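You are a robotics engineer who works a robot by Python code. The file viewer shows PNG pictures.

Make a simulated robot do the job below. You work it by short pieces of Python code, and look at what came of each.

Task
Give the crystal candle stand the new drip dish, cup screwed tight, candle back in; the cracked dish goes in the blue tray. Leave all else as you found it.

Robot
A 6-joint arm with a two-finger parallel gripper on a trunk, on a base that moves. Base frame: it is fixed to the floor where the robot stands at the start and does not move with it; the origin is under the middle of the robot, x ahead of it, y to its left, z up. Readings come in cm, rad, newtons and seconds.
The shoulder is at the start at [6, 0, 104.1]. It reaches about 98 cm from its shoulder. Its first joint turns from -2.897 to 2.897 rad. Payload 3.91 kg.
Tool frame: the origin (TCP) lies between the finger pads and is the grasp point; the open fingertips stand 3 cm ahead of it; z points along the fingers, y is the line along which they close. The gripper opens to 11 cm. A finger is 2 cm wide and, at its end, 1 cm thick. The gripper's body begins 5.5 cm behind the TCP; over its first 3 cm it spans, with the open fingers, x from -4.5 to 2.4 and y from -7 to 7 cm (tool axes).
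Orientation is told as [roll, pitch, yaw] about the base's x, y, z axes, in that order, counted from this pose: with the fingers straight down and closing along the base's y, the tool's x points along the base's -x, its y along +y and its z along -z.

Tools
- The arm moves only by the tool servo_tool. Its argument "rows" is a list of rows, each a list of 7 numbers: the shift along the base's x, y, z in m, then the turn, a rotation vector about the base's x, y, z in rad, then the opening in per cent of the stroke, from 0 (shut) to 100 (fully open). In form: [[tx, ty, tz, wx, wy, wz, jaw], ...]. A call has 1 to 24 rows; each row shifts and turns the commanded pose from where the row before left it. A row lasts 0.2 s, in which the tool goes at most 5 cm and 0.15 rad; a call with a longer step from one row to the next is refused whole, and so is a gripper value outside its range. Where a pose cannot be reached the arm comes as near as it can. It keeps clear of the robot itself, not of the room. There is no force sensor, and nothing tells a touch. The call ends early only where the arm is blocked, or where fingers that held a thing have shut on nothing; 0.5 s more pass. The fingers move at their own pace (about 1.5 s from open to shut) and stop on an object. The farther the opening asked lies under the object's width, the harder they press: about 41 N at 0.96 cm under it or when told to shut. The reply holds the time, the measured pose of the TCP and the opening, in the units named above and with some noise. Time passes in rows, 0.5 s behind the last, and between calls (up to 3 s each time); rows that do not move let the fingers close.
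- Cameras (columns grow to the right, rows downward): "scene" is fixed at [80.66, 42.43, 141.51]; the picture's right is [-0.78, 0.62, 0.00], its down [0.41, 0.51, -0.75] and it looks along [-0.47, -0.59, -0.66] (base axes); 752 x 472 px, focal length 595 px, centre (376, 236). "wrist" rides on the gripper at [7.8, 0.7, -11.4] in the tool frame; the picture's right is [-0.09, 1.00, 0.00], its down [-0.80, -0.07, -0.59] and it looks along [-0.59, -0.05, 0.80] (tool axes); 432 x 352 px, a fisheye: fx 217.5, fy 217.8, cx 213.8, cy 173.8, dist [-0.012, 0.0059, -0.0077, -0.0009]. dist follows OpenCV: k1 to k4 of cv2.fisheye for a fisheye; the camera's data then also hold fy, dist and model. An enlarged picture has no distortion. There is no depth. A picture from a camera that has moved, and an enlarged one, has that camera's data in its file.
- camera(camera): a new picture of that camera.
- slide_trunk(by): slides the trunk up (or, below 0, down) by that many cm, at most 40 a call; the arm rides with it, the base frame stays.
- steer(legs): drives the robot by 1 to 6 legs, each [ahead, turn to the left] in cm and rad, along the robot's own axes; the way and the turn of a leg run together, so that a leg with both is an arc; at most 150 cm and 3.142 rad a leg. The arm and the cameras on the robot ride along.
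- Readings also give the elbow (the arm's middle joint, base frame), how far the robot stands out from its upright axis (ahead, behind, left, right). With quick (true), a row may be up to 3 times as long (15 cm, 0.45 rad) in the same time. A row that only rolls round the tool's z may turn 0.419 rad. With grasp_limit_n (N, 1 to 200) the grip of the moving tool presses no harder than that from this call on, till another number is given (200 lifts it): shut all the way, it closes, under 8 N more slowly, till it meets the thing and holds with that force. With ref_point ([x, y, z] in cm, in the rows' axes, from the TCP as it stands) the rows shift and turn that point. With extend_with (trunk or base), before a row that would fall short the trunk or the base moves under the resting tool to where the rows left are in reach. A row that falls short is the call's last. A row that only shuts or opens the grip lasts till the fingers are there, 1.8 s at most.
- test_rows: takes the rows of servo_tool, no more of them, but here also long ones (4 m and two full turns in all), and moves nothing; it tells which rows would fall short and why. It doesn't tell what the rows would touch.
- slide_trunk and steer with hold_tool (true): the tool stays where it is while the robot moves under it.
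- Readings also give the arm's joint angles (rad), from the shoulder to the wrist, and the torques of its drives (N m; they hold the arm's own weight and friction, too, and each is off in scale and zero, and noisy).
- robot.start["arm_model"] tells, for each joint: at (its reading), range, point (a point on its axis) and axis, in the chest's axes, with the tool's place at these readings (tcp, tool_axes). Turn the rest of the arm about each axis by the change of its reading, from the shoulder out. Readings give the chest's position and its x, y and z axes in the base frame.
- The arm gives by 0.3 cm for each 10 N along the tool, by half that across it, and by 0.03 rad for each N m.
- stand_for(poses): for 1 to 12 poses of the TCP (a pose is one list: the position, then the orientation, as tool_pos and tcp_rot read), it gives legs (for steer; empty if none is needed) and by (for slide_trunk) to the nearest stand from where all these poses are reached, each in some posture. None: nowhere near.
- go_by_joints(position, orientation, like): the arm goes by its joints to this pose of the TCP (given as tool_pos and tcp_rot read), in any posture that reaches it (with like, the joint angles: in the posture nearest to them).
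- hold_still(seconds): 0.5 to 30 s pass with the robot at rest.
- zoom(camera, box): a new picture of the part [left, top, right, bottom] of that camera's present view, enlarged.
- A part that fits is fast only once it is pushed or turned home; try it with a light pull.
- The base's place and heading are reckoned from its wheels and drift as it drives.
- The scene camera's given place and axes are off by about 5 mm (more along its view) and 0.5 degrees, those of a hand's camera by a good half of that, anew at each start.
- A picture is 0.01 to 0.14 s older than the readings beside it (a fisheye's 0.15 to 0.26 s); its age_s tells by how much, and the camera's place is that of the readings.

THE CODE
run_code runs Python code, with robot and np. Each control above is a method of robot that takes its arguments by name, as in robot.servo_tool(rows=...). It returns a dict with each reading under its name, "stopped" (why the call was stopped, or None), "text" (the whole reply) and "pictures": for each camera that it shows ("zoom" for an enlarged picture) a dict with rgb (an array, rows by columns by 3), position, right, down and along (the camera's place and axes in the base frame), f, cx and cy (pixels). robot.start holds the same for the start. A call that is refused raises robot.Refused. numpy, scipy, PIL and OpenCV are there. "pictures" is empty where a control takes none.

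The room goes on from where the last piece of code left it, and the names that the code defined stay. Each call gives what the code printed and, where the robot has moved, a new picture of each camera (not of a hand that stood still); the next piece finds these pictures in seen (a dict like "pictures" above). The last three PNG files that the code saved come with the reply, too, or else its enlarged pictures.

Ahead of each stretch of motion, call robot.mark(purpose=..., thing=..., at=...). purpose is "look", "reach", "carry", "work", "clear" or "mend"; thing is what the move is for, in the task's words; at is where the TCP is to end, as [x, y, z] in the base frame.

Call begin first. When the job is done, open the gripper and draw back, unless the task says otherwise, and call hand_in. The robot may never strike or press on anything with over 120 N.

Request:
begin()

```text
The code runs in /workdir/runs/start0.
time: 0.0
tool_pos: [30.79, -20.38, 106.82]
tcp_rot: [0.002, 0.002, 0.001]
width: 11.0
joint angles: [0.689, -0.117, 0.0, 2.262, 0.0, 0.997, -0.689]
joint torques: [0.44, -7.38, -0.34, -7.81, -0.02, 0.13, 0.03]
elbow: [5.31, 0.58, 144.41]
trunk travel left (down, up): [-46.6, 14.4]
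robot x, y, heading: [-0.26, -0.36, -0.0]
stands out: [36.7, 26.0, 26.3, 27.5]
chest position: [-0.02, 0.02, 104.11]
chest axes: [[1.0, 0.0, 0.0], [0.0, 1.0, 0.0], [0.0, 0.0, 1.0]]
at 0 s; pictures: scene, wrist
```

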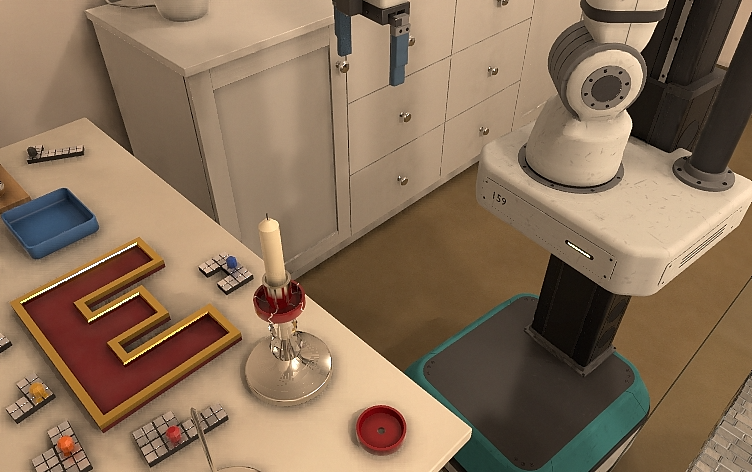

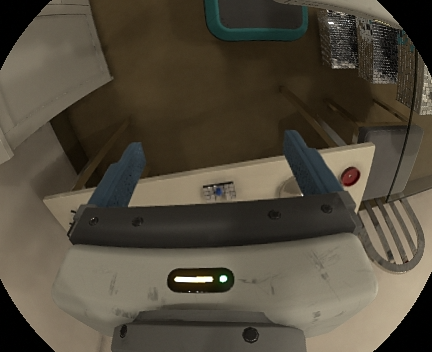

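```python
print(robot.start.keys())
print(robot.start['arm_model'])
for k,v in robot.start['pictures'].items():
    print(k,{a:b for a,b in v.items() if a!='rgb'})
from PIL import Image
def Z(cam,box,name):
    r=robot.zoom(camera=cam,box=box)
    p=r['pictures']['zoom']
    Image.fromarray(p['rgb']).save(name+'.png')
    return p
z1=Z('scene',[220,200,350,410],'z1')
print({a:b for a,b in z1.items() if a!='rgb'}, z1['rgb'].shape)
z2=Z('scene',[240,255,330,345],'z2')
z3=Z('scene',[335,390,435,470],'z3')
```

```text
dict_keys(['stopped', 'text', 'time', 'tool_pos', 'tcp_rot', 'width', 'joint angles', 'joint torques', 'elbow', 'trunk travel left (down, up)', 'robot x, y, heading', 'stands out', 'chest position', 'chest axes', 'pictures', 'arm_model'])
{'at': [0.68888, -0.11711, 0.0, 2.26195, 0.0, 0.99658, -0.68871], 'range': [[-2.86234, 2.86234], [-1.46608, 2.05949], [0.0, 0.0], [0.03491, 2.56563], [-2.86234, 2.86234], [-2.00713, 2.00713], [-3.00197, 3.00197]], 'point': [[6.0, 0.0, -15.98], [6.0, 0.0, 0.02], [4.92, 0.89, 11.93], [5.29, 0.58, 40.18], [14.55, -7.04, 36.93], [30.86, -20.47, 23.26], [30.86, -20.47, 16.26]], 'axis': [[0.0, 0.0, -1.0], [0.6356, 0.772, 0.0], [0.0, 0.0, 0.0], [0.6356, 0.772, 0.0], [0.6482, -0.5337, -0.5431], [0.6356, 0.772, -0.0001], [0.0, -0.0001, -1.0]], 'slides': [False, False, False, False, False, False, False], 'tcp': [30.86, -20.47, 2.76], 'tool_axes': [[-1.0, 0.0, 0.0], [0.0, 1.0, -0.0001], [0.0, -0.0001, -1.0]]}
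scene {'position': array([ 80.66,  42.43, 141.51]), 'right': array([-0.7822,  0.623 ,  0.    ]), 'down': array([ 0.4091,  0.5135, -0.7543]), 'along': array([-0.4699, -0.59  , -0.6566]), 'f': 594.9, 'cx': 376.0, 'cy': 236.0, 'age_s': 0.032}
wrist {'position': array([ 23.  , -19.67, 118.32]), 'right': array([ 0.0878,  0.9961, -0.    ]), 'down': array([ 0.801 , -0.0706,  0.5945]), 'along': array([ 0.5922, -0.0522, -0.8041]), 'f': 217.5, 'cx': 213.8, 'cy': 173.8, 'fy': 217.8, 'dist': array([-0.012 ,  0.0059, -0.0077, -0.0009]), 'model': 'fisheye', 'age_s': 0.163}
{'position': array([ 80.66,  42.43, 141.51]), 'right': array([-0.7822,  0.623 ,  0.    ]), 'down': array([ 0.4091,  0.5135, -0.7543]), 'along': array([-0.4699, -0.59  , -0.6566]), 'f': 1337.2, 'cx': 580.5, 'cy': 80.9, 'age_s': 0.032} (472, 752, 3)
at 0 s; pictures: z1.png, z2.png, z3.png
```

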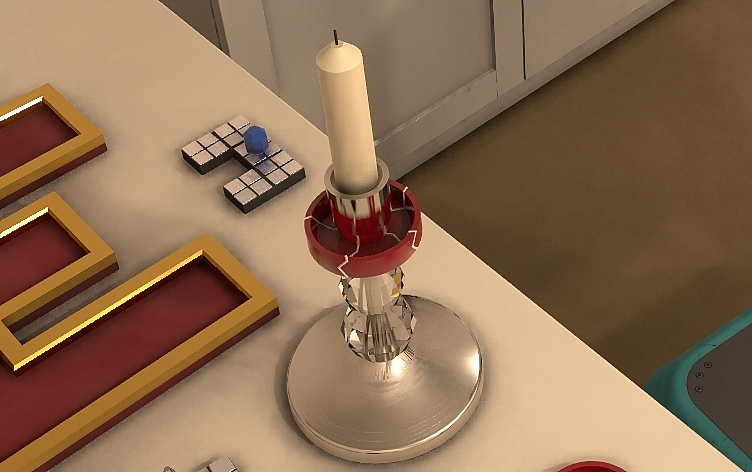

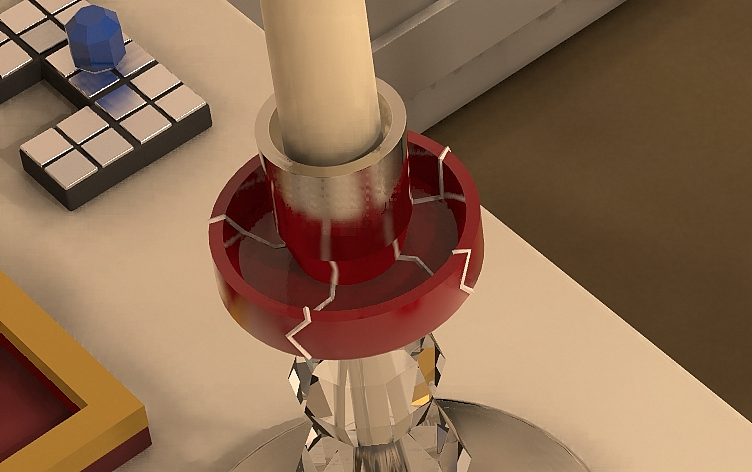

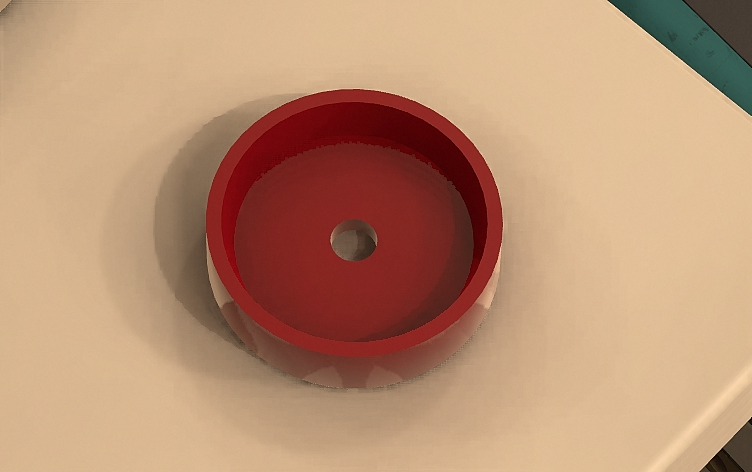

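```python
z4=Z('scene',[120,360,300,472],'z4')
z5=Z('scene',[0,110,200,280],'z5')
z6=Z('wrist',[180,110,400,250],'z6')
```

```text
at 0 s; pictures: z4.png, z5.png, z6.png
```

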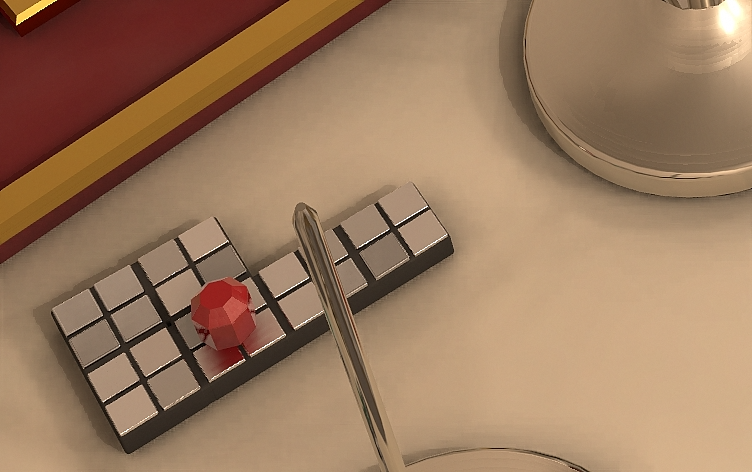

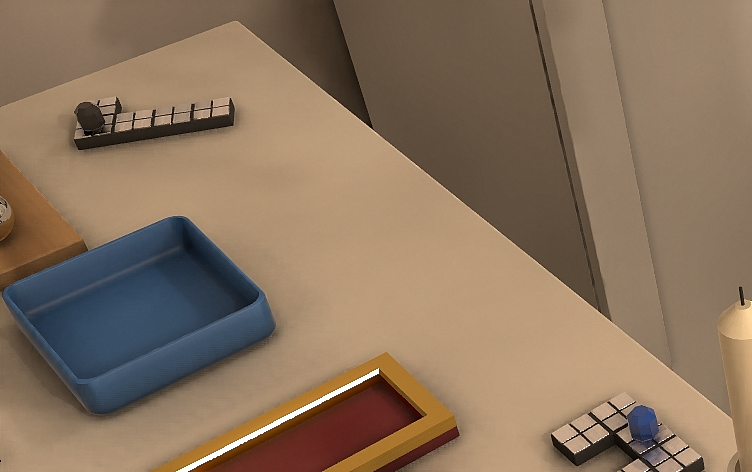

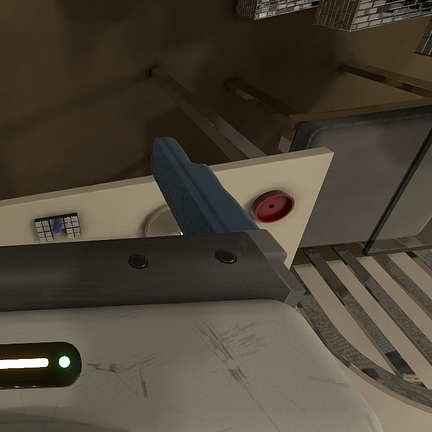

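```python
import cv2
def ray(p,u,v):
    if p.get('model')=='fisheye':
        K=np.array([[p['f'],0,p['cx']],[0,p['fy'],p['cy']],[0,0,1.]])
        x,y=cv2.fisheye.undistortPoints(np.array([[[u,v]]],float),K,np.array(p['dist'],float)).ravel()
    else:
        x=(u-p['cx'])/p['f']; y=(v-p['cy'])/p.get('fy',p['f'])
    d=np.array(p['right'])*x+np.array(p['down'])*y+np.array(p['along'])
    return np.array(p['position'],float), d/np.linalg.norm(d)
def onz(p,u,v,z):
    o,d=ray(p,u,v); return o+d*(z-o[2])/d[2]
def proj(p,P):
    P=np.atleast_2d(P)-np.array(p['position'])
    c=np.stack([P@p['right'],P@p['down'],P@p['along']],1)
    if p.get('model')=='fisheye':
        K=np.array([[p['f'],0,p['cx']],[0,p['fy'],p['cy']],[0,0,1.]])
        return cv2.fisheye.projectPoints(c[None].astype(float),np.zeros(3),np.zeros(3),K,np.array(p['dist'],float))[0][0]
    return np.stack([p['cx']+p['f']*c[:,0]/c[:,2],p['cy']+p.get('fy',p['f'])*c[:,1]/c[:,2]],1)
def tri(*rs):
    A=np.zeros((3,3));b=np.zeros(3)
    for o,d in rs:
        M=np.eye(3)-np.outer(d,d);A+=M;b+=M@o
    X=np.linalg.solve(A,b)
    return X,[np.linalg.norm(np.cross(X-o,d)) for o,d in rs]
np.set_printoptions(precision=3,suppress=True)
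w1=Z('wrist',[325,130,385,200],'w1')
w2=Z('wrist',[195,165,245,215],'w2')
s1=Z('scene',[420,400,500,460],'s1')
```

```text
at 0 s; pictures: w1.png, w2.png, s1.png
```

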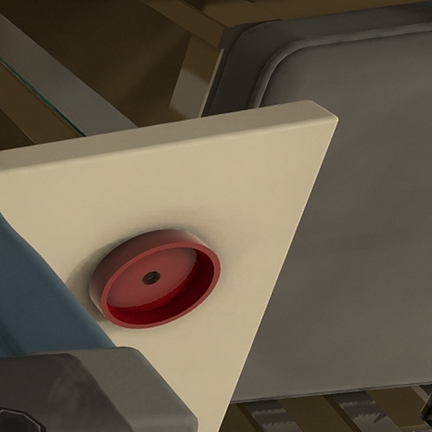

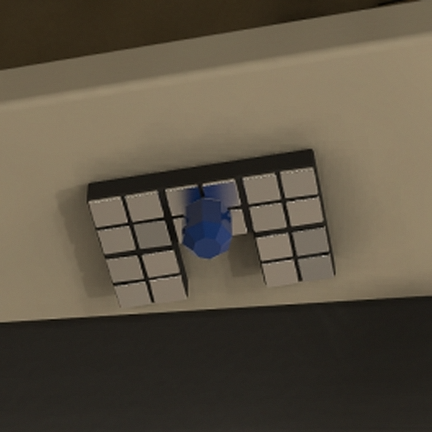

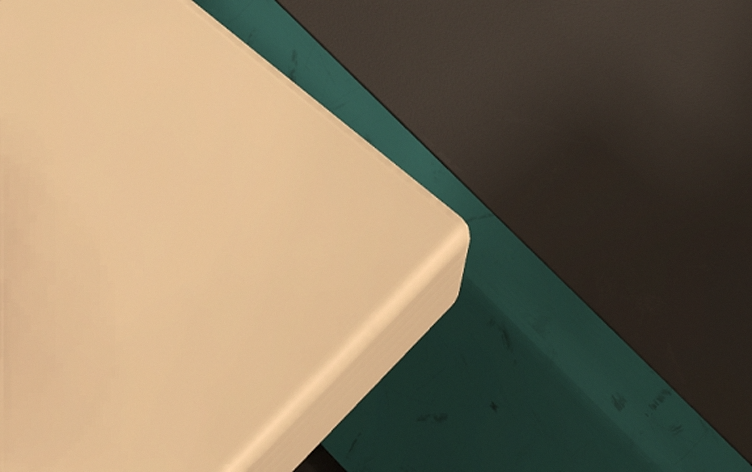

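```python
print('hole',tri(ray(z3,353.5,240),ray(w1,151,278)))
print('corner',tri(ray(s1,467,224),ray(w1,338,118)))
print('knob',tri(ray(z2,95,25),ray(w2,207,238)))
print('tile corner',tri(ray(z2,66,187),ray(w2,335,277)),tri(ray(z2,20,151),ray(w2,266,287)),tri(ray(z2,209,104),ray(w2,316,166)))
print({a:b for a,b in w1.items() if a!='rgb'})
```

```text
hole (array([56.55 , 13.663, 78.609]), [np.float64(0.33379052399825954), np.float64(0.333790523998245)])
corner (array([47.671, 19.824, 78.008]), [np.float64(0.39092194964574534), np.float64(0.3909219496457514)])
knob (array([ 57.061, -21.612,  80.22 ]), [np.float64(0.24577638493927595), np.float64(0.24577638493927606)])
tile corner (array([ 60.304, -17.576,  78.961]), [np.float64(0.2744926054913646), np.float64(0.2744926054913449)]) (array([ 60.636, -19.842,  78.81 ]), [np.float64(0.20972625948966472), np.float64(0.20972625948965065)]) (array([ 55.554, -18.047,  78.885]), [np.float64(0.27868599432379704), np.float64(0.27868599432379726)])
{'position': array([ 23.  , -19.67, 118.32]), 'right': array([ 0.088,  0.996, -0.   ]), 'down': array([ 0.801, -0.071,  0.595]), 'along': array([ 0.592, -0.052, -0.804]), 'f': 913.8, 'cx': -514.6, 'cy': 265.3, 'age_s': 0.163}
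at 0 s; pictures: none, as the robot has not moved
```

```python
sa=Z('scene',[235,325,345,415],'sa')
sb=Z('scene',[245,205,305,295],'sb')
sc=Z('scene',[250,295,325,370],'sc')
```

```text
at 0 s; pictures: sa.png, sb.png, sc.png
```

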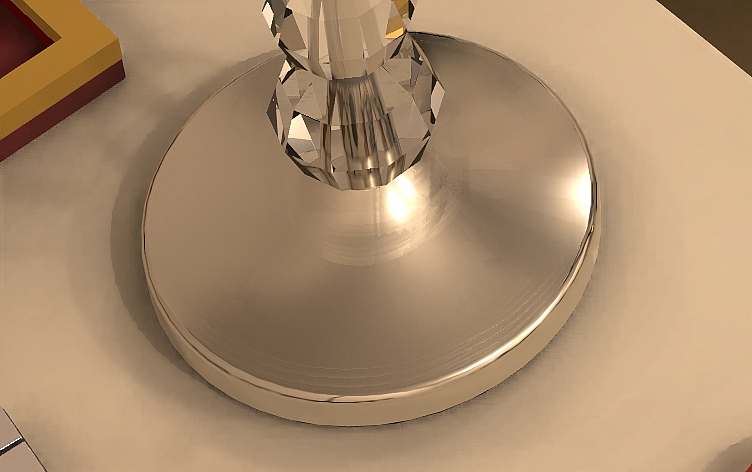

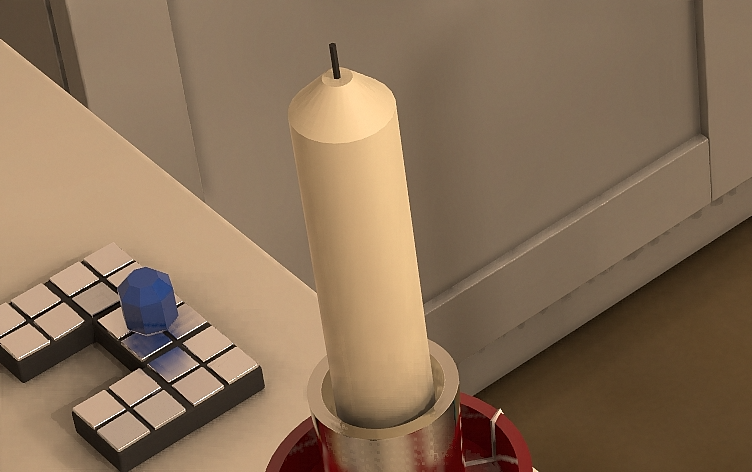

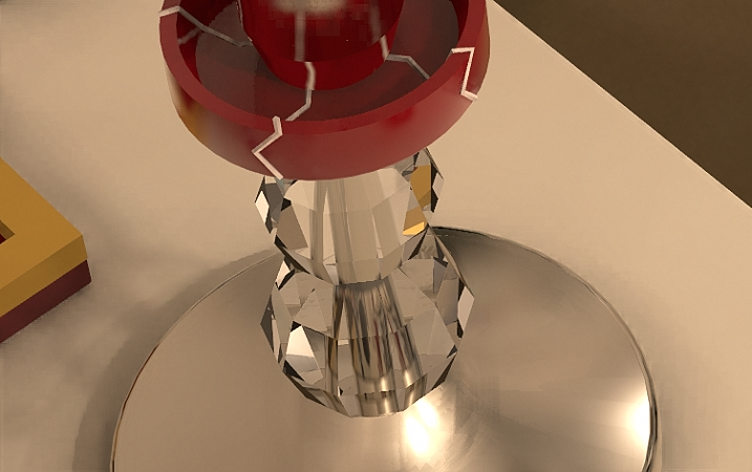

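```python
from scipy.optimize import least_squares
def circ(p,pts,z):
    P=np.array([onz(p,u,v,z) for u,v in pts])[:,:2]
    r=least_squares(lambda c:np.linalg.norm(P-c[:2],axis=1)-c[2],[*P.mean(0),2])
    return r.x,np.abs(r.fun).max()
TZ=78.0
print('foot bottom',circ(sa,[(350,426),(250,406),(185,357),(450,412),(530,360),(582,293),(157,315)],TZ))
for z in (78.6,78.8,79):print('foot top',z,circ(sa,[(143,235),(170,147),(250,68),(440,34),(540,80),(598,200),(565,295),(470,375),(350,402),(230,376),(170,320)],z))
nd_rim=[(352,89),(206,225),(503,225),(355,357),(250,129),(455,126),(250,318),(460,318)]
for z in (79.5,80,80.2):print('new rim',z,circ(z3,nd_rim,z))
print('new bottom',circ(z3,[(355,389),(290,376),(245,345),(430,371),(475,331)],TZ))
od_rim=[(209,230),(240,168),(420,134),(465,166),(481,212),(450,280),(400,311),(340,321),(280,311),(230,277)]
cup_rim=[(255,130),(272,96),(385,82),(407,120),(390,155),(330,177),(280,165)]
for z in (89,90,91,92):print('old rim',z,circ(z2,od_rim,z))
for z in (92,93,94,95):print('cup rim',z,circ(z2,cup_rim,z))
for z in (100,101,102,103):print('candle shoulder',z,circ(sb,[(288,115),(300,136),(335,143),(375,135),(397,105),(385,85),(300,91)],z))
```

```text
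foot bottom (array([60.275, -1.038,  5.508]), np.float64(0.08347117194887144))
foot top 78.6 (array([60.124, -1.349,  5.568]), np.float64(0.05933998867509693))
foot top 78.8 (array([60.189, -1.21 ,  5.551]), np.float64(0.05915133858946664))
foot top 79 (array([60.255, -1.071,  5.533]), np.float64(0.0589626872473934))
new rim 79.5 (array([56.827, 13.5  ,  2.917]), np.float64(0.01972380642469229))
new rim 80 (array([57.019, 13.733,  2.894]), np.float64(0.019564769131244386))
new rim 80.2 (array([57.096, 13.826,  2.884]), np.float64(0.019501154208605875))
new bottom (array([56.736, 13.371,  2.915]), np.float64(0.011230670713783919))
old rim 89 (array([59.097, -3.272,  3.09 ]), np.float64(0.08561216341239986))
old rim 90 (array([59.508, -2.401,  3.031]), np.float64(0.08398176594477613))
old rim 91 (array([59.918, -1.531,  2.972]), np.float64(0.08235136858237002))
old rim 92 (array([60.329, -0.661,  2.913]), np.float64(0.08072097098899711))
cup rim 92 (array([59.048, -3.39 ,  1.681]), np.float64(0.045280987114214355))
cup rim 93 (array([59.484, -2.464,  1.647]), np.float64(0.04436640441087447))
cup rim 94 (array([59.921, -1.539,  1.613]), np.float64(0.043451821681450786))
cup rim 95 (array([60.357, -0.613,  1.579]), np.float64(0.042537238975768554))
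candle shoulder 100 (array([59.011, -3.446,  1.117]), np.float64(0.03760213855672112))
candle shoulder 101 (array([59.532, -2.341,  1.09 ]), np.float64(0.036696281234406936))
candle shoulder 102 (array([60.054, -1.235,  1.063]), np.float64(0.0357904239797886))
candle shoulder 103 (array([60.576, -0.13 ,  1.036]), np.float64(0.03488456645596916))
at 0 s; pictures: none, as the robot has not moved
```

```python
S0=robot.start['pictures']['scene']
def topdown(p,z,x0,x1,y0,y1,s,name,grid=5):
    xs=np.arange(x1,x0,-1/s); ys=np.arange(y1,y0,-1/s)
    X,Y=np.meshgrid(xs,ys,indexing='ij')
    uv=proj(p,np.stack([X.ravel(),Y.ravel(),np.full(X.size,z)],1)).reshape(X.shape+(2,)).astype(np.float32)
    im=cv2.remap(np.ascontiguousarray(p['rgb']),uv[...,0],uv[...,1],cv2.INTER_CUBIC)
    for x in range(int(np.ceil(x0/grid)*grid),int(x1),grid):
        r=int((x1-x)*s); cv2.line(im,(0,r),(im.shape[1],r),(0,200,0),1); cv2.putText(im,str(x),(2,r-2),0,0.4,(255,255,255))
    for y in range(int(np.ceil(y0/grid)*grid),int(y1),grid):
        c=int((y1-y)*s); cv2.line(im,(c,0),(c,im.shape[0]),(0,200,0),1); cv2.putText(im,str(y),(c+2,12),0,0.4,(255,255,255))
    Image.fromarray(im).save(name+'.png')
topdown(S0,78,42,95,-75,28,10,'top')
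f0=Z('scene',[320,0,430,95],'f0')
f1=Z('wrist',[80,110,360,240],'f1')
```

```text
at 0 s; pictures: top.png, f0.png, f1.png
```

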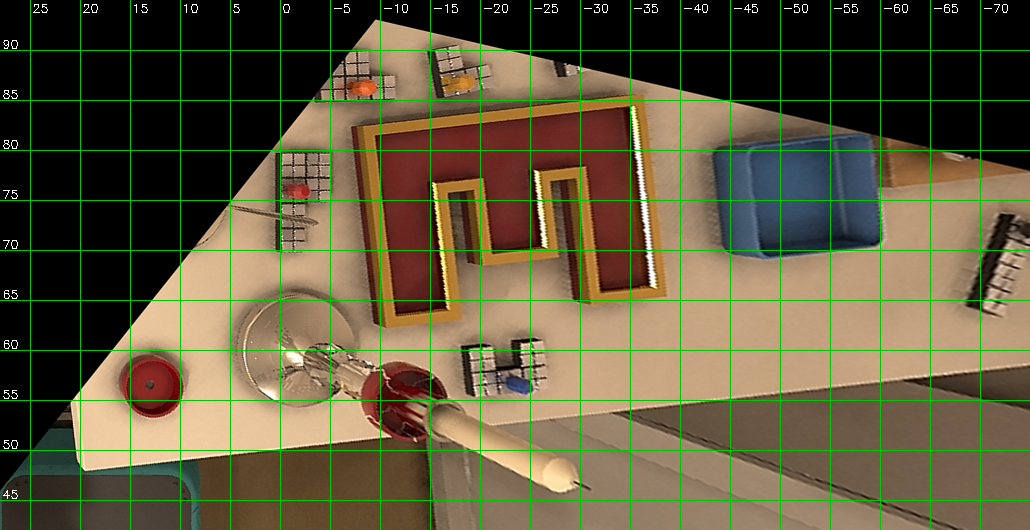

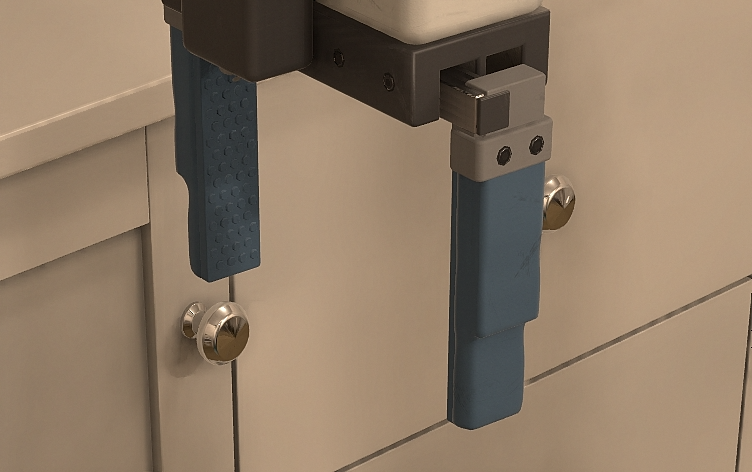

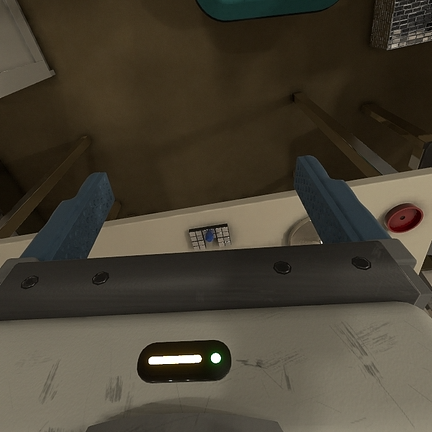

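```python
from scipy.spatial.transform import Rotation as Rot
R0=np.diag([-1.,1,-1])
def Rt(rpy): return Rot.from_euler('xyz',rpy).as_matrix()@R0
def fingers(st):
    R=Rt(st['tcp_rot']);t=np.array(st['tool_pos']);w=st['width']/2
    L=[]
    for s in (-1,1):
        L.append(np.array([[1,s*w,-3],[1,s*w,3],[-1,s*w,3],[-1,s*w,-3]])@R.T+t)
        L.append(np.array([[1,s*w,3],[1,s*(w+1),3],[-1,s*(w+1),3],[-1,s*w,3]])@R.T+t)
    return L
def ring(c,r,z=None,n=60):
    a=np.linspace(0,2*np.pi,n); z=c[2] if z is None else z
    return np.stack([c[0]+r*np.cos(a),c[1]+r*np.sin(a),np.full(n,z)],1)
def overlay(p,L,name,k=1,col=(0,255,0)):
    im=cv2.resize(np.ascontiguousarray(p['rgb']),None,fx=k,fy=k,interpolation=cv2.INTER_CUBIC)
    for P in L:
        uv=(proj(p,P))*k-0.5
        cv2.polylines(im,[np.round(uv*16).astype(np.int32)],False,col,1,cv2.LINE_AA,4)
    Image.fromarray(im).save(name+'.png')
st=robot.start
overlay(f0,fingers(st),'o0')
fa=robot.zoom(camera='wrist',box=[95,130,165,200])['pictures']['zoom'];overlay(fa,fingers(st),'o1',2)
fb=robot.zoom(camera='wrist',box=[265,120,335,190])['pictures']['zoom'];overlay(fb,fingers(st),'o2',2)
```

```text
at 0 s; pictures: o0.png, o1.png, o2.png
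```

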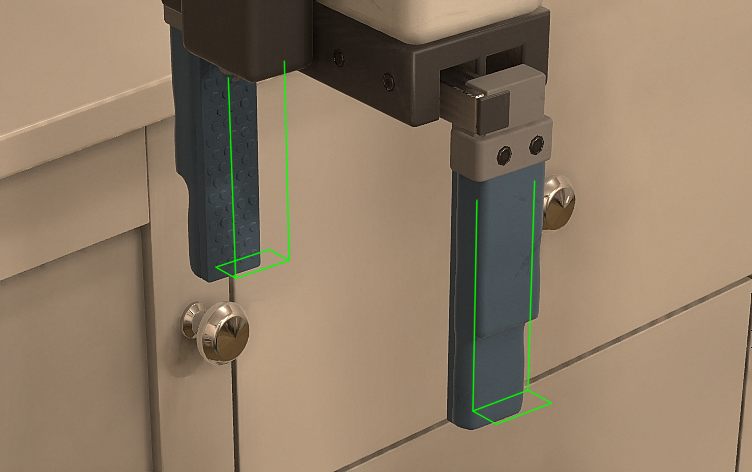

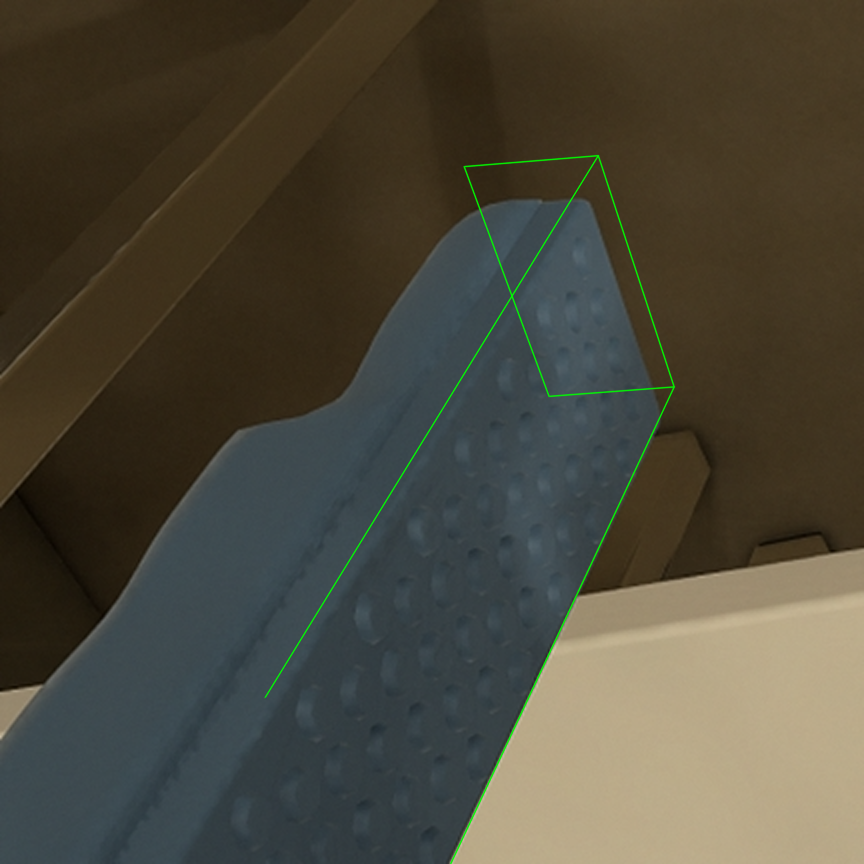

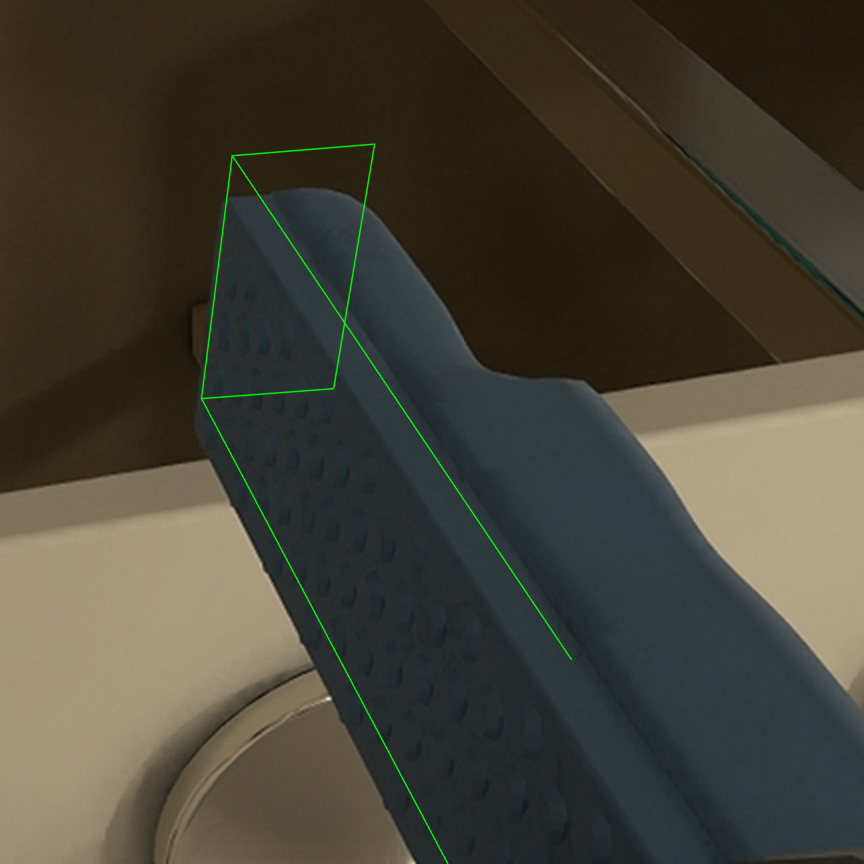

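```python
ST={k:v for k,v in robot.start.items() if k!='pictures'}
JAW=100.
def show(r):
    print('t',r['time'],'pos',r['tool_pos'],'rot',r['tcp_rot'],'w',r['width'],'stop',r['stopped']);print('  q',r['joint angles'],'tau',r['joint torques'])
CMD={'p':np.array(ST['tool_pos'],float),'yaw':0.0}
def ease(n):
    if n<=2: return np.arange(1,n+1)/n
    w=np.ones(n); w[0]=w[-1]=0.5 if n<6 else 0.35
    if n>=6: w[1]=w[-2]=0.75
    return np.cumsum(w)/w.sum()
def seg(p0,y0,j0,p1,y1,j1,v=4.0,w=0.14,n=None):
    d=np.array(p1,float)-p0; dy=y1-y0
    if n is None:
        n=1
        while np.diff(np.r_[0,ease(n)]).max()*max(np.linalg.norm(d)/v,abs(dy)/w)>1: n+=1
    s=np.r_[0,ease(n)]
    return [[*(d*(b-a)/100),0,0,dy*(b-a),float(j0+(j1-j0)*b)] for a,b in zip(s[:-1],s[1:])]
def run(rows,quiet=False,**kw):
    global ST,JAW
    for i in range(0,len(rows),24):
        ch=[[float(x) for x in r] for r in rows[i:i+24]]
        r=robot.servo_tool(rows=ch,**kw); ST=r; JAW=ch[-1][6]
        a=np.array(ch); CMD['p']=CMD['p']+a[:,:3].sum(0)*100; CMD['yaw']+=a[:,5].sum()
        if not quiet or r['stopped']: show(r)
        if r['stopped']:
            print(r['text']); raise RuntimeError('stopped')
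    return r
def path(*legs):
    p,y,j=CMD['p'].copy(),CMD['yaw'],JAW; rows=[]
    for L in legs:
        p1=np.array(L.get('p',p),float); y1=L.get('yaw',y); j1=L.get('jaw',j)
        rows+=seg(p,y,j,p1,y1,j1,L.get('v',4.0),L.get('w',0.14),L.get('n'))
        p,y,j=p1,y1,j1
    return rows
rows=path(dict(p=[59.8,-0.6,108.6],jaw=50))
print(robot.test_rows(rows=rows)['text'])
robot.mark(purpose='reach',thing='candle',at=[59.8,-0.6,100.5])
r=run(rows)
print(CMD, r['text'])
```

```text
every row is in reach
t 3.0 pos [59.95, -0.65, 108.58] rot [-0.003, 0.0, 0.0] w 5.39 stop None
  q [0.012, 0.377, 0.0, 1.588, -0.003, 1.175, -0.01] tau [-0.1, -18.77, -0.26, -7.98, 0.07, 0.06, 0.0]
{'p': array([ 59.8,  -0.6, 108.6]), 'yaw': np.float64(0.0)} time: 3.0
tool_pos: [59.95, -0.65, 108.58]
tcp_rot: [-0.003, 0.0, 0.0]
width: 5.39
joint angles: [0.012, 0.377, 0.0, 1.588, -0.003, 1.175, -0.01]
joint torques: [-0.1, -18.77, -0.26, -7.98, 0.07, 0.06, 0.0]
elbow: [24.25, -0.33, 139.92]
joints allow a turn about the tool's z of: [2.967, -2.967]
trunk travel left (down, up): [-46.6, 14.4]
robot x, y, heading: [-0.26, -0.36, -0.0]
stands out: [64.4, 26.0, 26.3, 26.3]
chest position: [0.01, 0.02, 104.11]
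chest axes: [[1.0, 0.0, -0.0003], [0.0, 1.0, 0.0], [0.0003, 0.0, 1.0]]
at 3 s; pictures: scene, wrist
```

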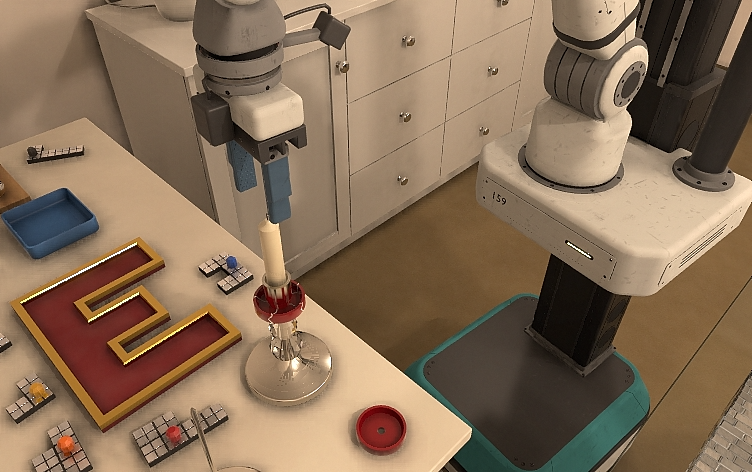

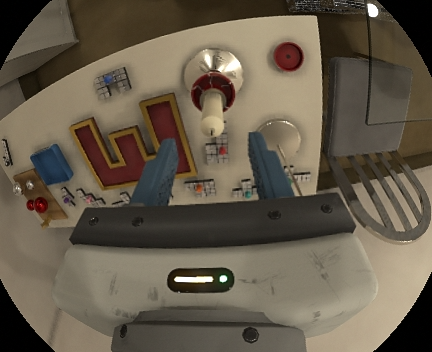

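```python
def zz(cam,box): return robot.zoom(camera=cam,box=[int(round(b)) for b in box])['pictures']['zoom']
def sv(p,name,k=1): overlay(p,[],name,k)
r=robot.camera(camera='wrist');print(r['text'], r['pictures']['wrist']['position'])
r=robot.camera(camera='wrist');print(r['text'], r['pictures']['wrist']['position'])
stB=ST; WB=seen['wrist']
b1=zz('wrist',[163,42,263,142]);sv(b1,'b1',2)
b2=zz('wrist',[255,10,335,90]);sv(b2,'b2',2)
b3=zz('wrist',[80,50,150,120])
b4=zz('wrist',[185,115,250,180])
b5=zz('scene',[205,125,315,245]);overlay(b5,fingers(ST),'b5')
```

```text
taken [ 52.08   0.12 120.08]
taken [ 52.08   0.12 120.08]
at 3 s; pictures: b1.png, b2.png, b5.png
```

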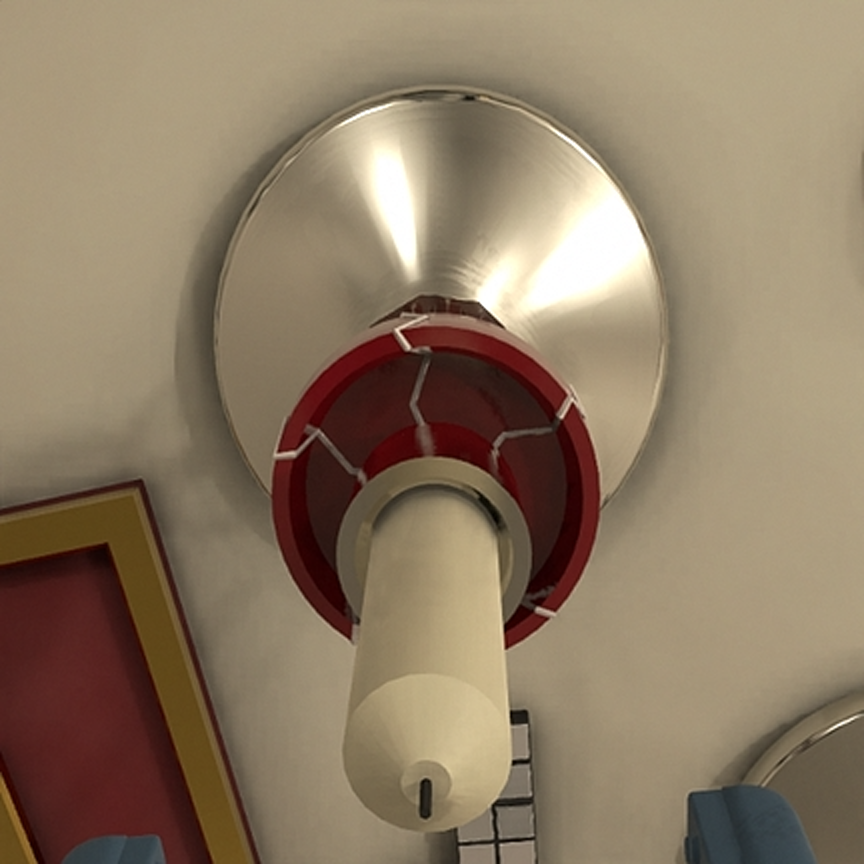

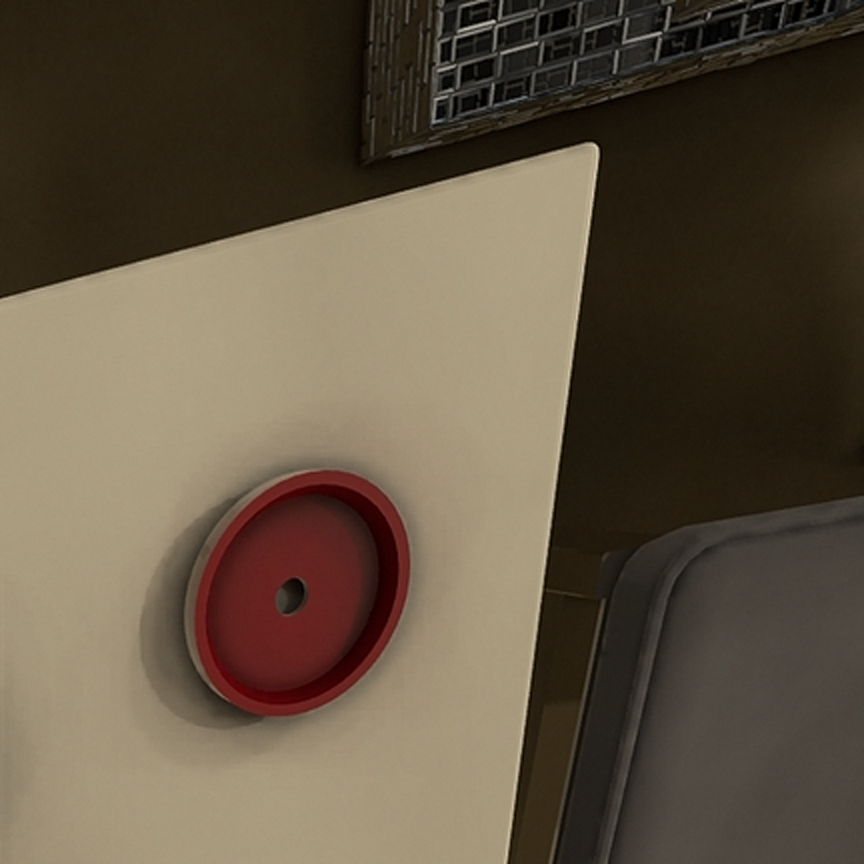

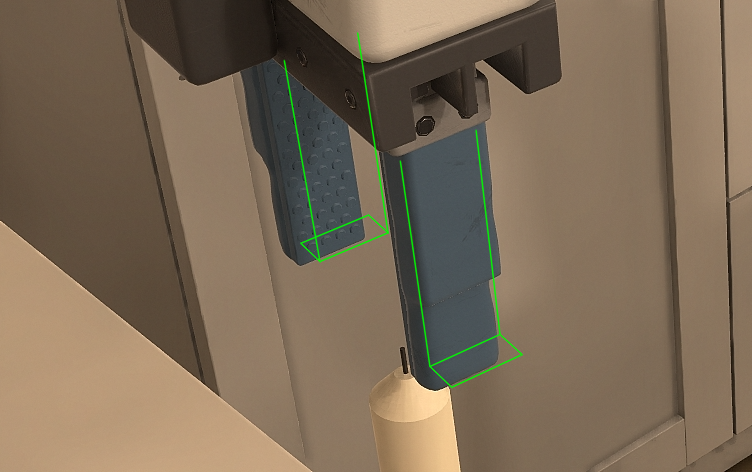

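```python
sv(b3,'b3',2);sv(b4,'b4',2)
b6=zz('scene',[190,243,265,300]);sv(b6,'b6')
```

```text
at 3 s; pictures: b3.png, b4.png, b6.png
```

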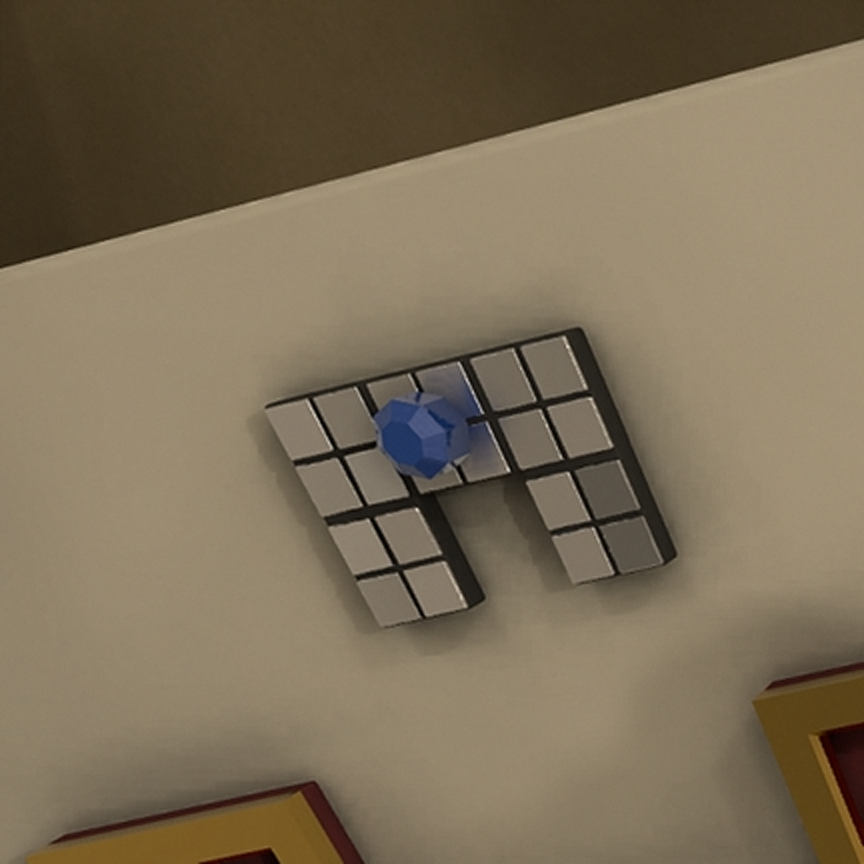

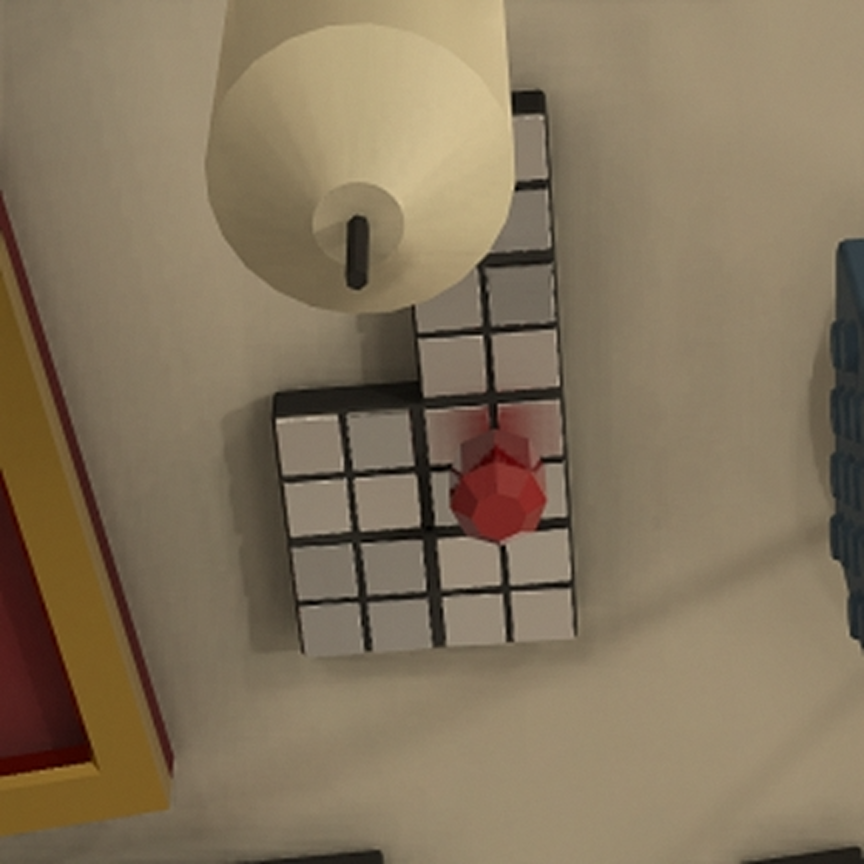

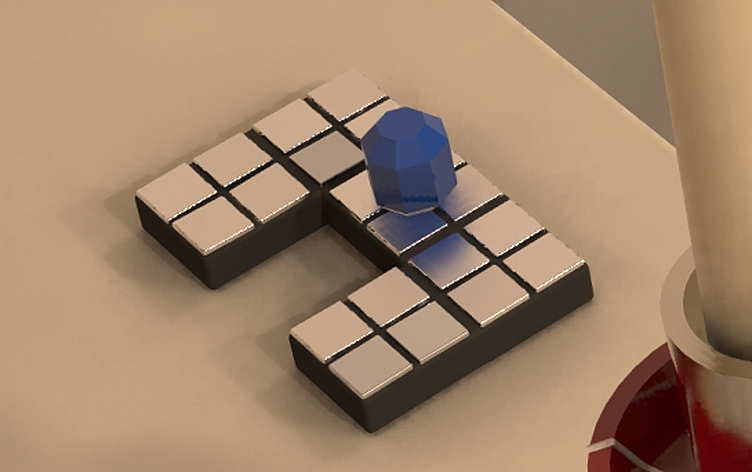

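```python
W0=robot.start['pictures']['wrist']
def camR(p): 
    M=np.stack([p['right'],p['down'],p['along']],1);U,_,V=np.linalg.svd(M);return U@V
# nominal mount from the start (arm model pose)
Rm=np.array(robot.start['arm_model']['tool_axes']).T
Rmount=Rm.T@camR(W0); tmount=np.array([7.83,0.74,-11.45])
def iswrist(p): return np.linalg.norm(np.array(p['position'])-S0['position'])>0.5
def toolpose(p):
    R=camR(p)@Rmount.T; return np.array(p['position'])-R@tmount,R
def tp(p):
    t,R=toolpose(p); return t,Rot.from_matrix(R@R0).as_euler('xyz')
print(tp(W0),tp(WB))
PAR={'sc_t':np.zeros(3),'sc_r':np.zeros(3),'w_t':np.zeros(3),'w_r':np.zeros(3),'pad':np.array([0.97,2.97])}
PRI={'sc_t':(np.zeros(3),np.array([.4,.4,.7])),'sc_r':(np.zeros(3),0.007),'w_t':(np.zeros(3),np.array([.2,.2,.35])),'w_r':(np.zeros(3),0.004),'pad':(np.array([0.97,2.97]),np.array([.04,.04]))}
def fix(p,P=None):
    P=P or PAR; k='w' if iswrist(p) else 'sc'
    R=camR(p); q=dict(p); q['position']=np.array(p['position'])+R@P[k+'_t']
    R=R@Rot.from_rotvec(P[k+'_r']).as_matrix()
    q['right'],q['down'],q['along']=R.T; return q
OBS=[]
def rays(p,pts):
    pts=np.array(pts,float); d=np.outer((pts[:,0]-p['cx'])/p['f'],p['right'])+np.outer((pts[:,1]-p['cy'])/p['f'],p['down'])+p['along']
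    return np.array(p['position']),d/np.linalg.norm(d,axis=1)[:,None]
def ptres(p,uv,X):
    o,d=rays(p,[uv]);d=d[0];e=X-o;e=e-d*(e@d);a=np.cross(d,p['down']);a/=np.linalg.norm(a);return np.array([e@a,e@np.cross(d,a)])
def addpt(name,*views,table=False,s=0.03):
    if name not in PAR: PAR[name]=tri(*[ray(fix(p),*uv) for p,uv in views])[0]
    for p,uv in views: OBS.append((name,lambda P,p=p,uv=uv:ptres(fix(p,P),uv,P[name])/s))
    if table: OBS.append((name+'z',lambda P:(P[name][2:]-P['TZ'])/0.03))
def addfinger(p,wp,width,side,xs,uv,s=0.04):
    t,R=toolpose(wp)
    OBS.append(('fing',lambda P:ptres(fix(p,P),uv,t+R@np.array([xs*P['pad'][0],side*width/2,P['pad'][1]]))/s))
def addcirc(label,p,pts,fn,s=0.03):
    def f(P):
        x,y,z,r=fn(P);o,d=rays(fix(p,P),pts);Q=o+d*((z-o[2])/d[:,2])[:,None]
        return (np.hypot(Q[:,0]-x,Q[:,1]-y)-r)/s
    OBS.append((label,f))
def solve(verbose=True):
    keys=list(PAR);sz=[len(PAR[k]) for k in keys];ix=np.r_[0,np.cumsum(sz)]
    un=lambda x:{k:x[ix[i]:ix[i+1]] for i,k in enumerate(keys)}
    def F(x):
        P=un(x);return np.concatenate([f(P) for _,f in OBS]+[(P[k]-m)/s for k,(m,s) in PRI.items()])
    r=least_squares(F,np.concatenate([PAR[k] for k in keys]),loss='soft_l1',f_scale=2,x_scale='jac')
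    PAR.update(un(r.x));sd=un(np.sqrt(np.diag(np.linalg.pinv(r.jac.T@r.jac))))
    if verbose:
        for k in keys:print(k,PAR[k] if not k.endswith('_r') else PAR[k]*1000,'+-',sd[k])
        print([(n,round(float(np.abs(f(PAR)).max()),1)) for n,f in OBS if np.abs(f(PAR)).max()>2])
h=lambda *a:np.array(a if len(a)>1 else a[0],float)/2
PAR['TZ']=np.array([78.])
addpt('T1',(b3,h(596,523)),(b6,(378,331)),(w2,(294,257)))
addpt('T2',(b3,h(403,567)),(b6,(221,191)),(w2,(146,278)))
addpt('T3',(b3,h(541,404)),(b6,(496,260)),(w2,(282,202)))
addpt('T4',(b3,h(338,454)),(b6,(336,124)),(w2,(130,222)))
addpt('T5',(b3,h(677,557)),(b6,(370,433)),table=True)
addpt('T6',(b3,h(581,328)),(b6,(593,297)),(w2,(313,150)),table=True)
addpt('R1',(b4,h(363,599)),(z4,(104,330)))
addpt('R2',(b4,h(508,589)),(z4,(141,385)))
addpt('R3',(b4,h(348,474)),(z4,(189,281)))
addpt('hole',(z3,(353.5,240)),(w1,(151,278)),(b2,h(291,597)))
addpt('wick0',(sb,(337,76.5)),(b4,h(358,222)))
addpt('wick1',(sb,(333,45)),(b4,h(357,280)))
for a in [(f0,W0,11,-1,-1,(208,282)),(f0,W0,11,-1,1,(260,266)),(f0,W0,11,1,-1,(448,418)),(b5,WB,5.45,-1,-1,(299,266)),(b5,WB,5.45,-1,1,(366,239)),(b5,WB,5.45,1,-1,(411,377)),
          (fa,W0,11,-1,1,h(590,199)),(fa,W0,11,-1,-1,h(660,412)),(fb,W0,11,1,1,h(223,198)),(fb,W0,11,1,-1,h(194,432))]: addfinger(*a)
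PAR['S']=np.array([59.8,-.6]);PAR['od']=np.array([91.7]);PAR['dR']=np.array([2.9]);PAR['cup']=np.array([94.6,1.6]);PAR['cand']=np.array([59.8,-.6,102.2,1.06]);PAR['N']=np.array([56.3,13.8,79.3]);PAR['footR']=np.array([5.5])
PAR['Sd']=np.array([59.8,-.6])
f_od=lambda P:(*P['Sd'],P['od'][0],P['dR'][0]); f_cup=lambda P:(*P['S'],*P['cup']); f_nd=lambda P:(*P['N'],P['dR'][0])
addcirc('od_s',z2,[(209,230),(240,168),(420,134),(465,166),(481,212),(340,321),(280,311),(230,277)],f_od,0.05)
addcirc('od_w',b1,h([(272,500),(300,400),(370,338),(440,326),(510,343),(580,420),(602,500),(580,585),(520,641),(340,632),(290,575)]),f_od)
addcirc('cup_s',z2,cup_rim,f_cup,0.05)
addcirc('cup_w',b1,h([(337,560),(355,500),(400,463),(437,457),(490,474),(525,520),(533,560),(520,605),(348,603)]),f_cup)
addcirc('cand_s',sb,[(288,115),(300,136),(335,143),(375,135),(397,105),(385,85),(300,91)],lambda P:P['cand'],0.05)
addcirc('cand_w',b4,h([(205,168),(250,65),(360,25),(470,65),(514,168),(470,270),(360,314),(250,272)]),lambda P:P['cand'])
addcirc('nd_s',z3,nd_rim,f_nd)
addcirc('nd_w',b2,h([(330,470),(390,500),(410,570),(385,650),(330,702),(275,716),(220,688),(195,620),(215,545),(270,487)]),f_nd)
addcirc('ndb_s',z3,[(355,389),(290,376),(245,345),(430,371),(475,331)],lambda P:(*P['N'][:2],P['TZ'][0],P['dR'][0]),0.08)
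addcirc('foot_s',sa,[(350,426),(250,406),(185,357),(450,412),(530,360),(582,293),(157,315)],lambda P:(*P['S'],P['TZ'][0],P['footR'][0]),0.08)
addcirc('foot_w',b1,h([(330,116),(445,85),(560,119)]),lambda P:(*P['S'],P['TZ'][0],P['footR'][0]),0.05)
solve()
topdown(fix(WB),PAR['TZ'][0],42,95,-70,32,10,'top')
```

```text
(array([ 30.83 , -20.411, 106.87 ]), array([-0.,  0.,  0.])) (array([ 59.932,  -0.657, 108.648]), array([-0.003, -0.002, -0.001]))
sc_t [ 0.089 -0.591 -0.664] +- [0.082 0.096 0.09 ]
sc_r [-6.023  8.03   0.593] +- [0.001 0.001 0.001]
w_t [ 0.16  -0.139 -0.202] +- [0.041 0.038 0.048]
w_r [ 2.187 -7.143  0.248] +- [0.001 0.002 0.001]
pad [0.969 2.974] +- [0.016 0.04 ]
TZ [77.938] +- [0.072]
T1 [ 58.861 -18.904  78.775] +- [0.043 0.065 0.073]
T2 [ 59.385 -23.86   78.767] +- [0.046 0.067 0.079]
T3 [ 56.357 -19.161  78.844] +- [0.043 0.064 0.072]
T4 [ 56.892 -24.161  78.805] +- [0.044 0.067 0.076]
T5 [ 59.903 -17.606  77.935] +- [0.043 0.073 0.076]
T6 [ 55.079 -18.087  77.934] +- [0.044 0.065 0.069]
R1 [78.498 -2.827 78.383] +- [0.053 0.069 0.098]
R2 [78.339 -0.292 78.749] +- [0.051 0.066 0.095]
R3 [75.993 -2.843 78.291] +- [0.051 0.068 0.097]
hole [56.246 13.792 78.308] +- [0.044 0.063 0.085]
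wick0 [ 59.729  -0.731 103.301] +- [0.031 0.039 0.064]
wick1 [ 59.733  -0.718 104.111] +- [0.031 0.038 0.063]
S [59.757 -0.703] +- [0.029 0.035]
od [91.803] +- [0.063]
dR [2.957] +- [0.007]
cup [94.783  1.604] +- [0.061 0.01 ]
cand [ 59.743  -0.726 102.484   1.053] +- [0.025 0.031 0.056 0.01 ]
N [56.261 13.824 79.174] +- [0.039 0.055 0.077]
footR [5.592] +- [0.027]
Sd [59.747 -0.705] +- [0.028 0.038]
[('fing', 3.1), ('fing', 2.2), ('fing', 2.2)]
at 3 s; pictures: top.png
```

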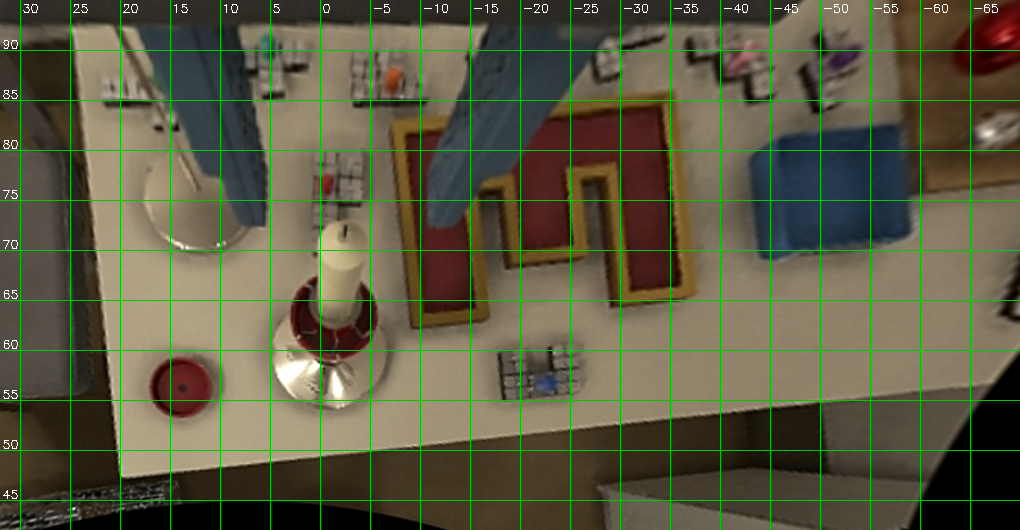

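```python
b7=zz('wrist',[245,115,335,205]);sv(b7,'b7',2)
b8=zz('wrist',[0,135,95,230]);sv(b8,'b8',2)
b9=zz('scene',[175,400,225,450]);sv(b9,'b9')
```

```text
at 3 s; pictures: b7.png, b8.png, b9.png
```

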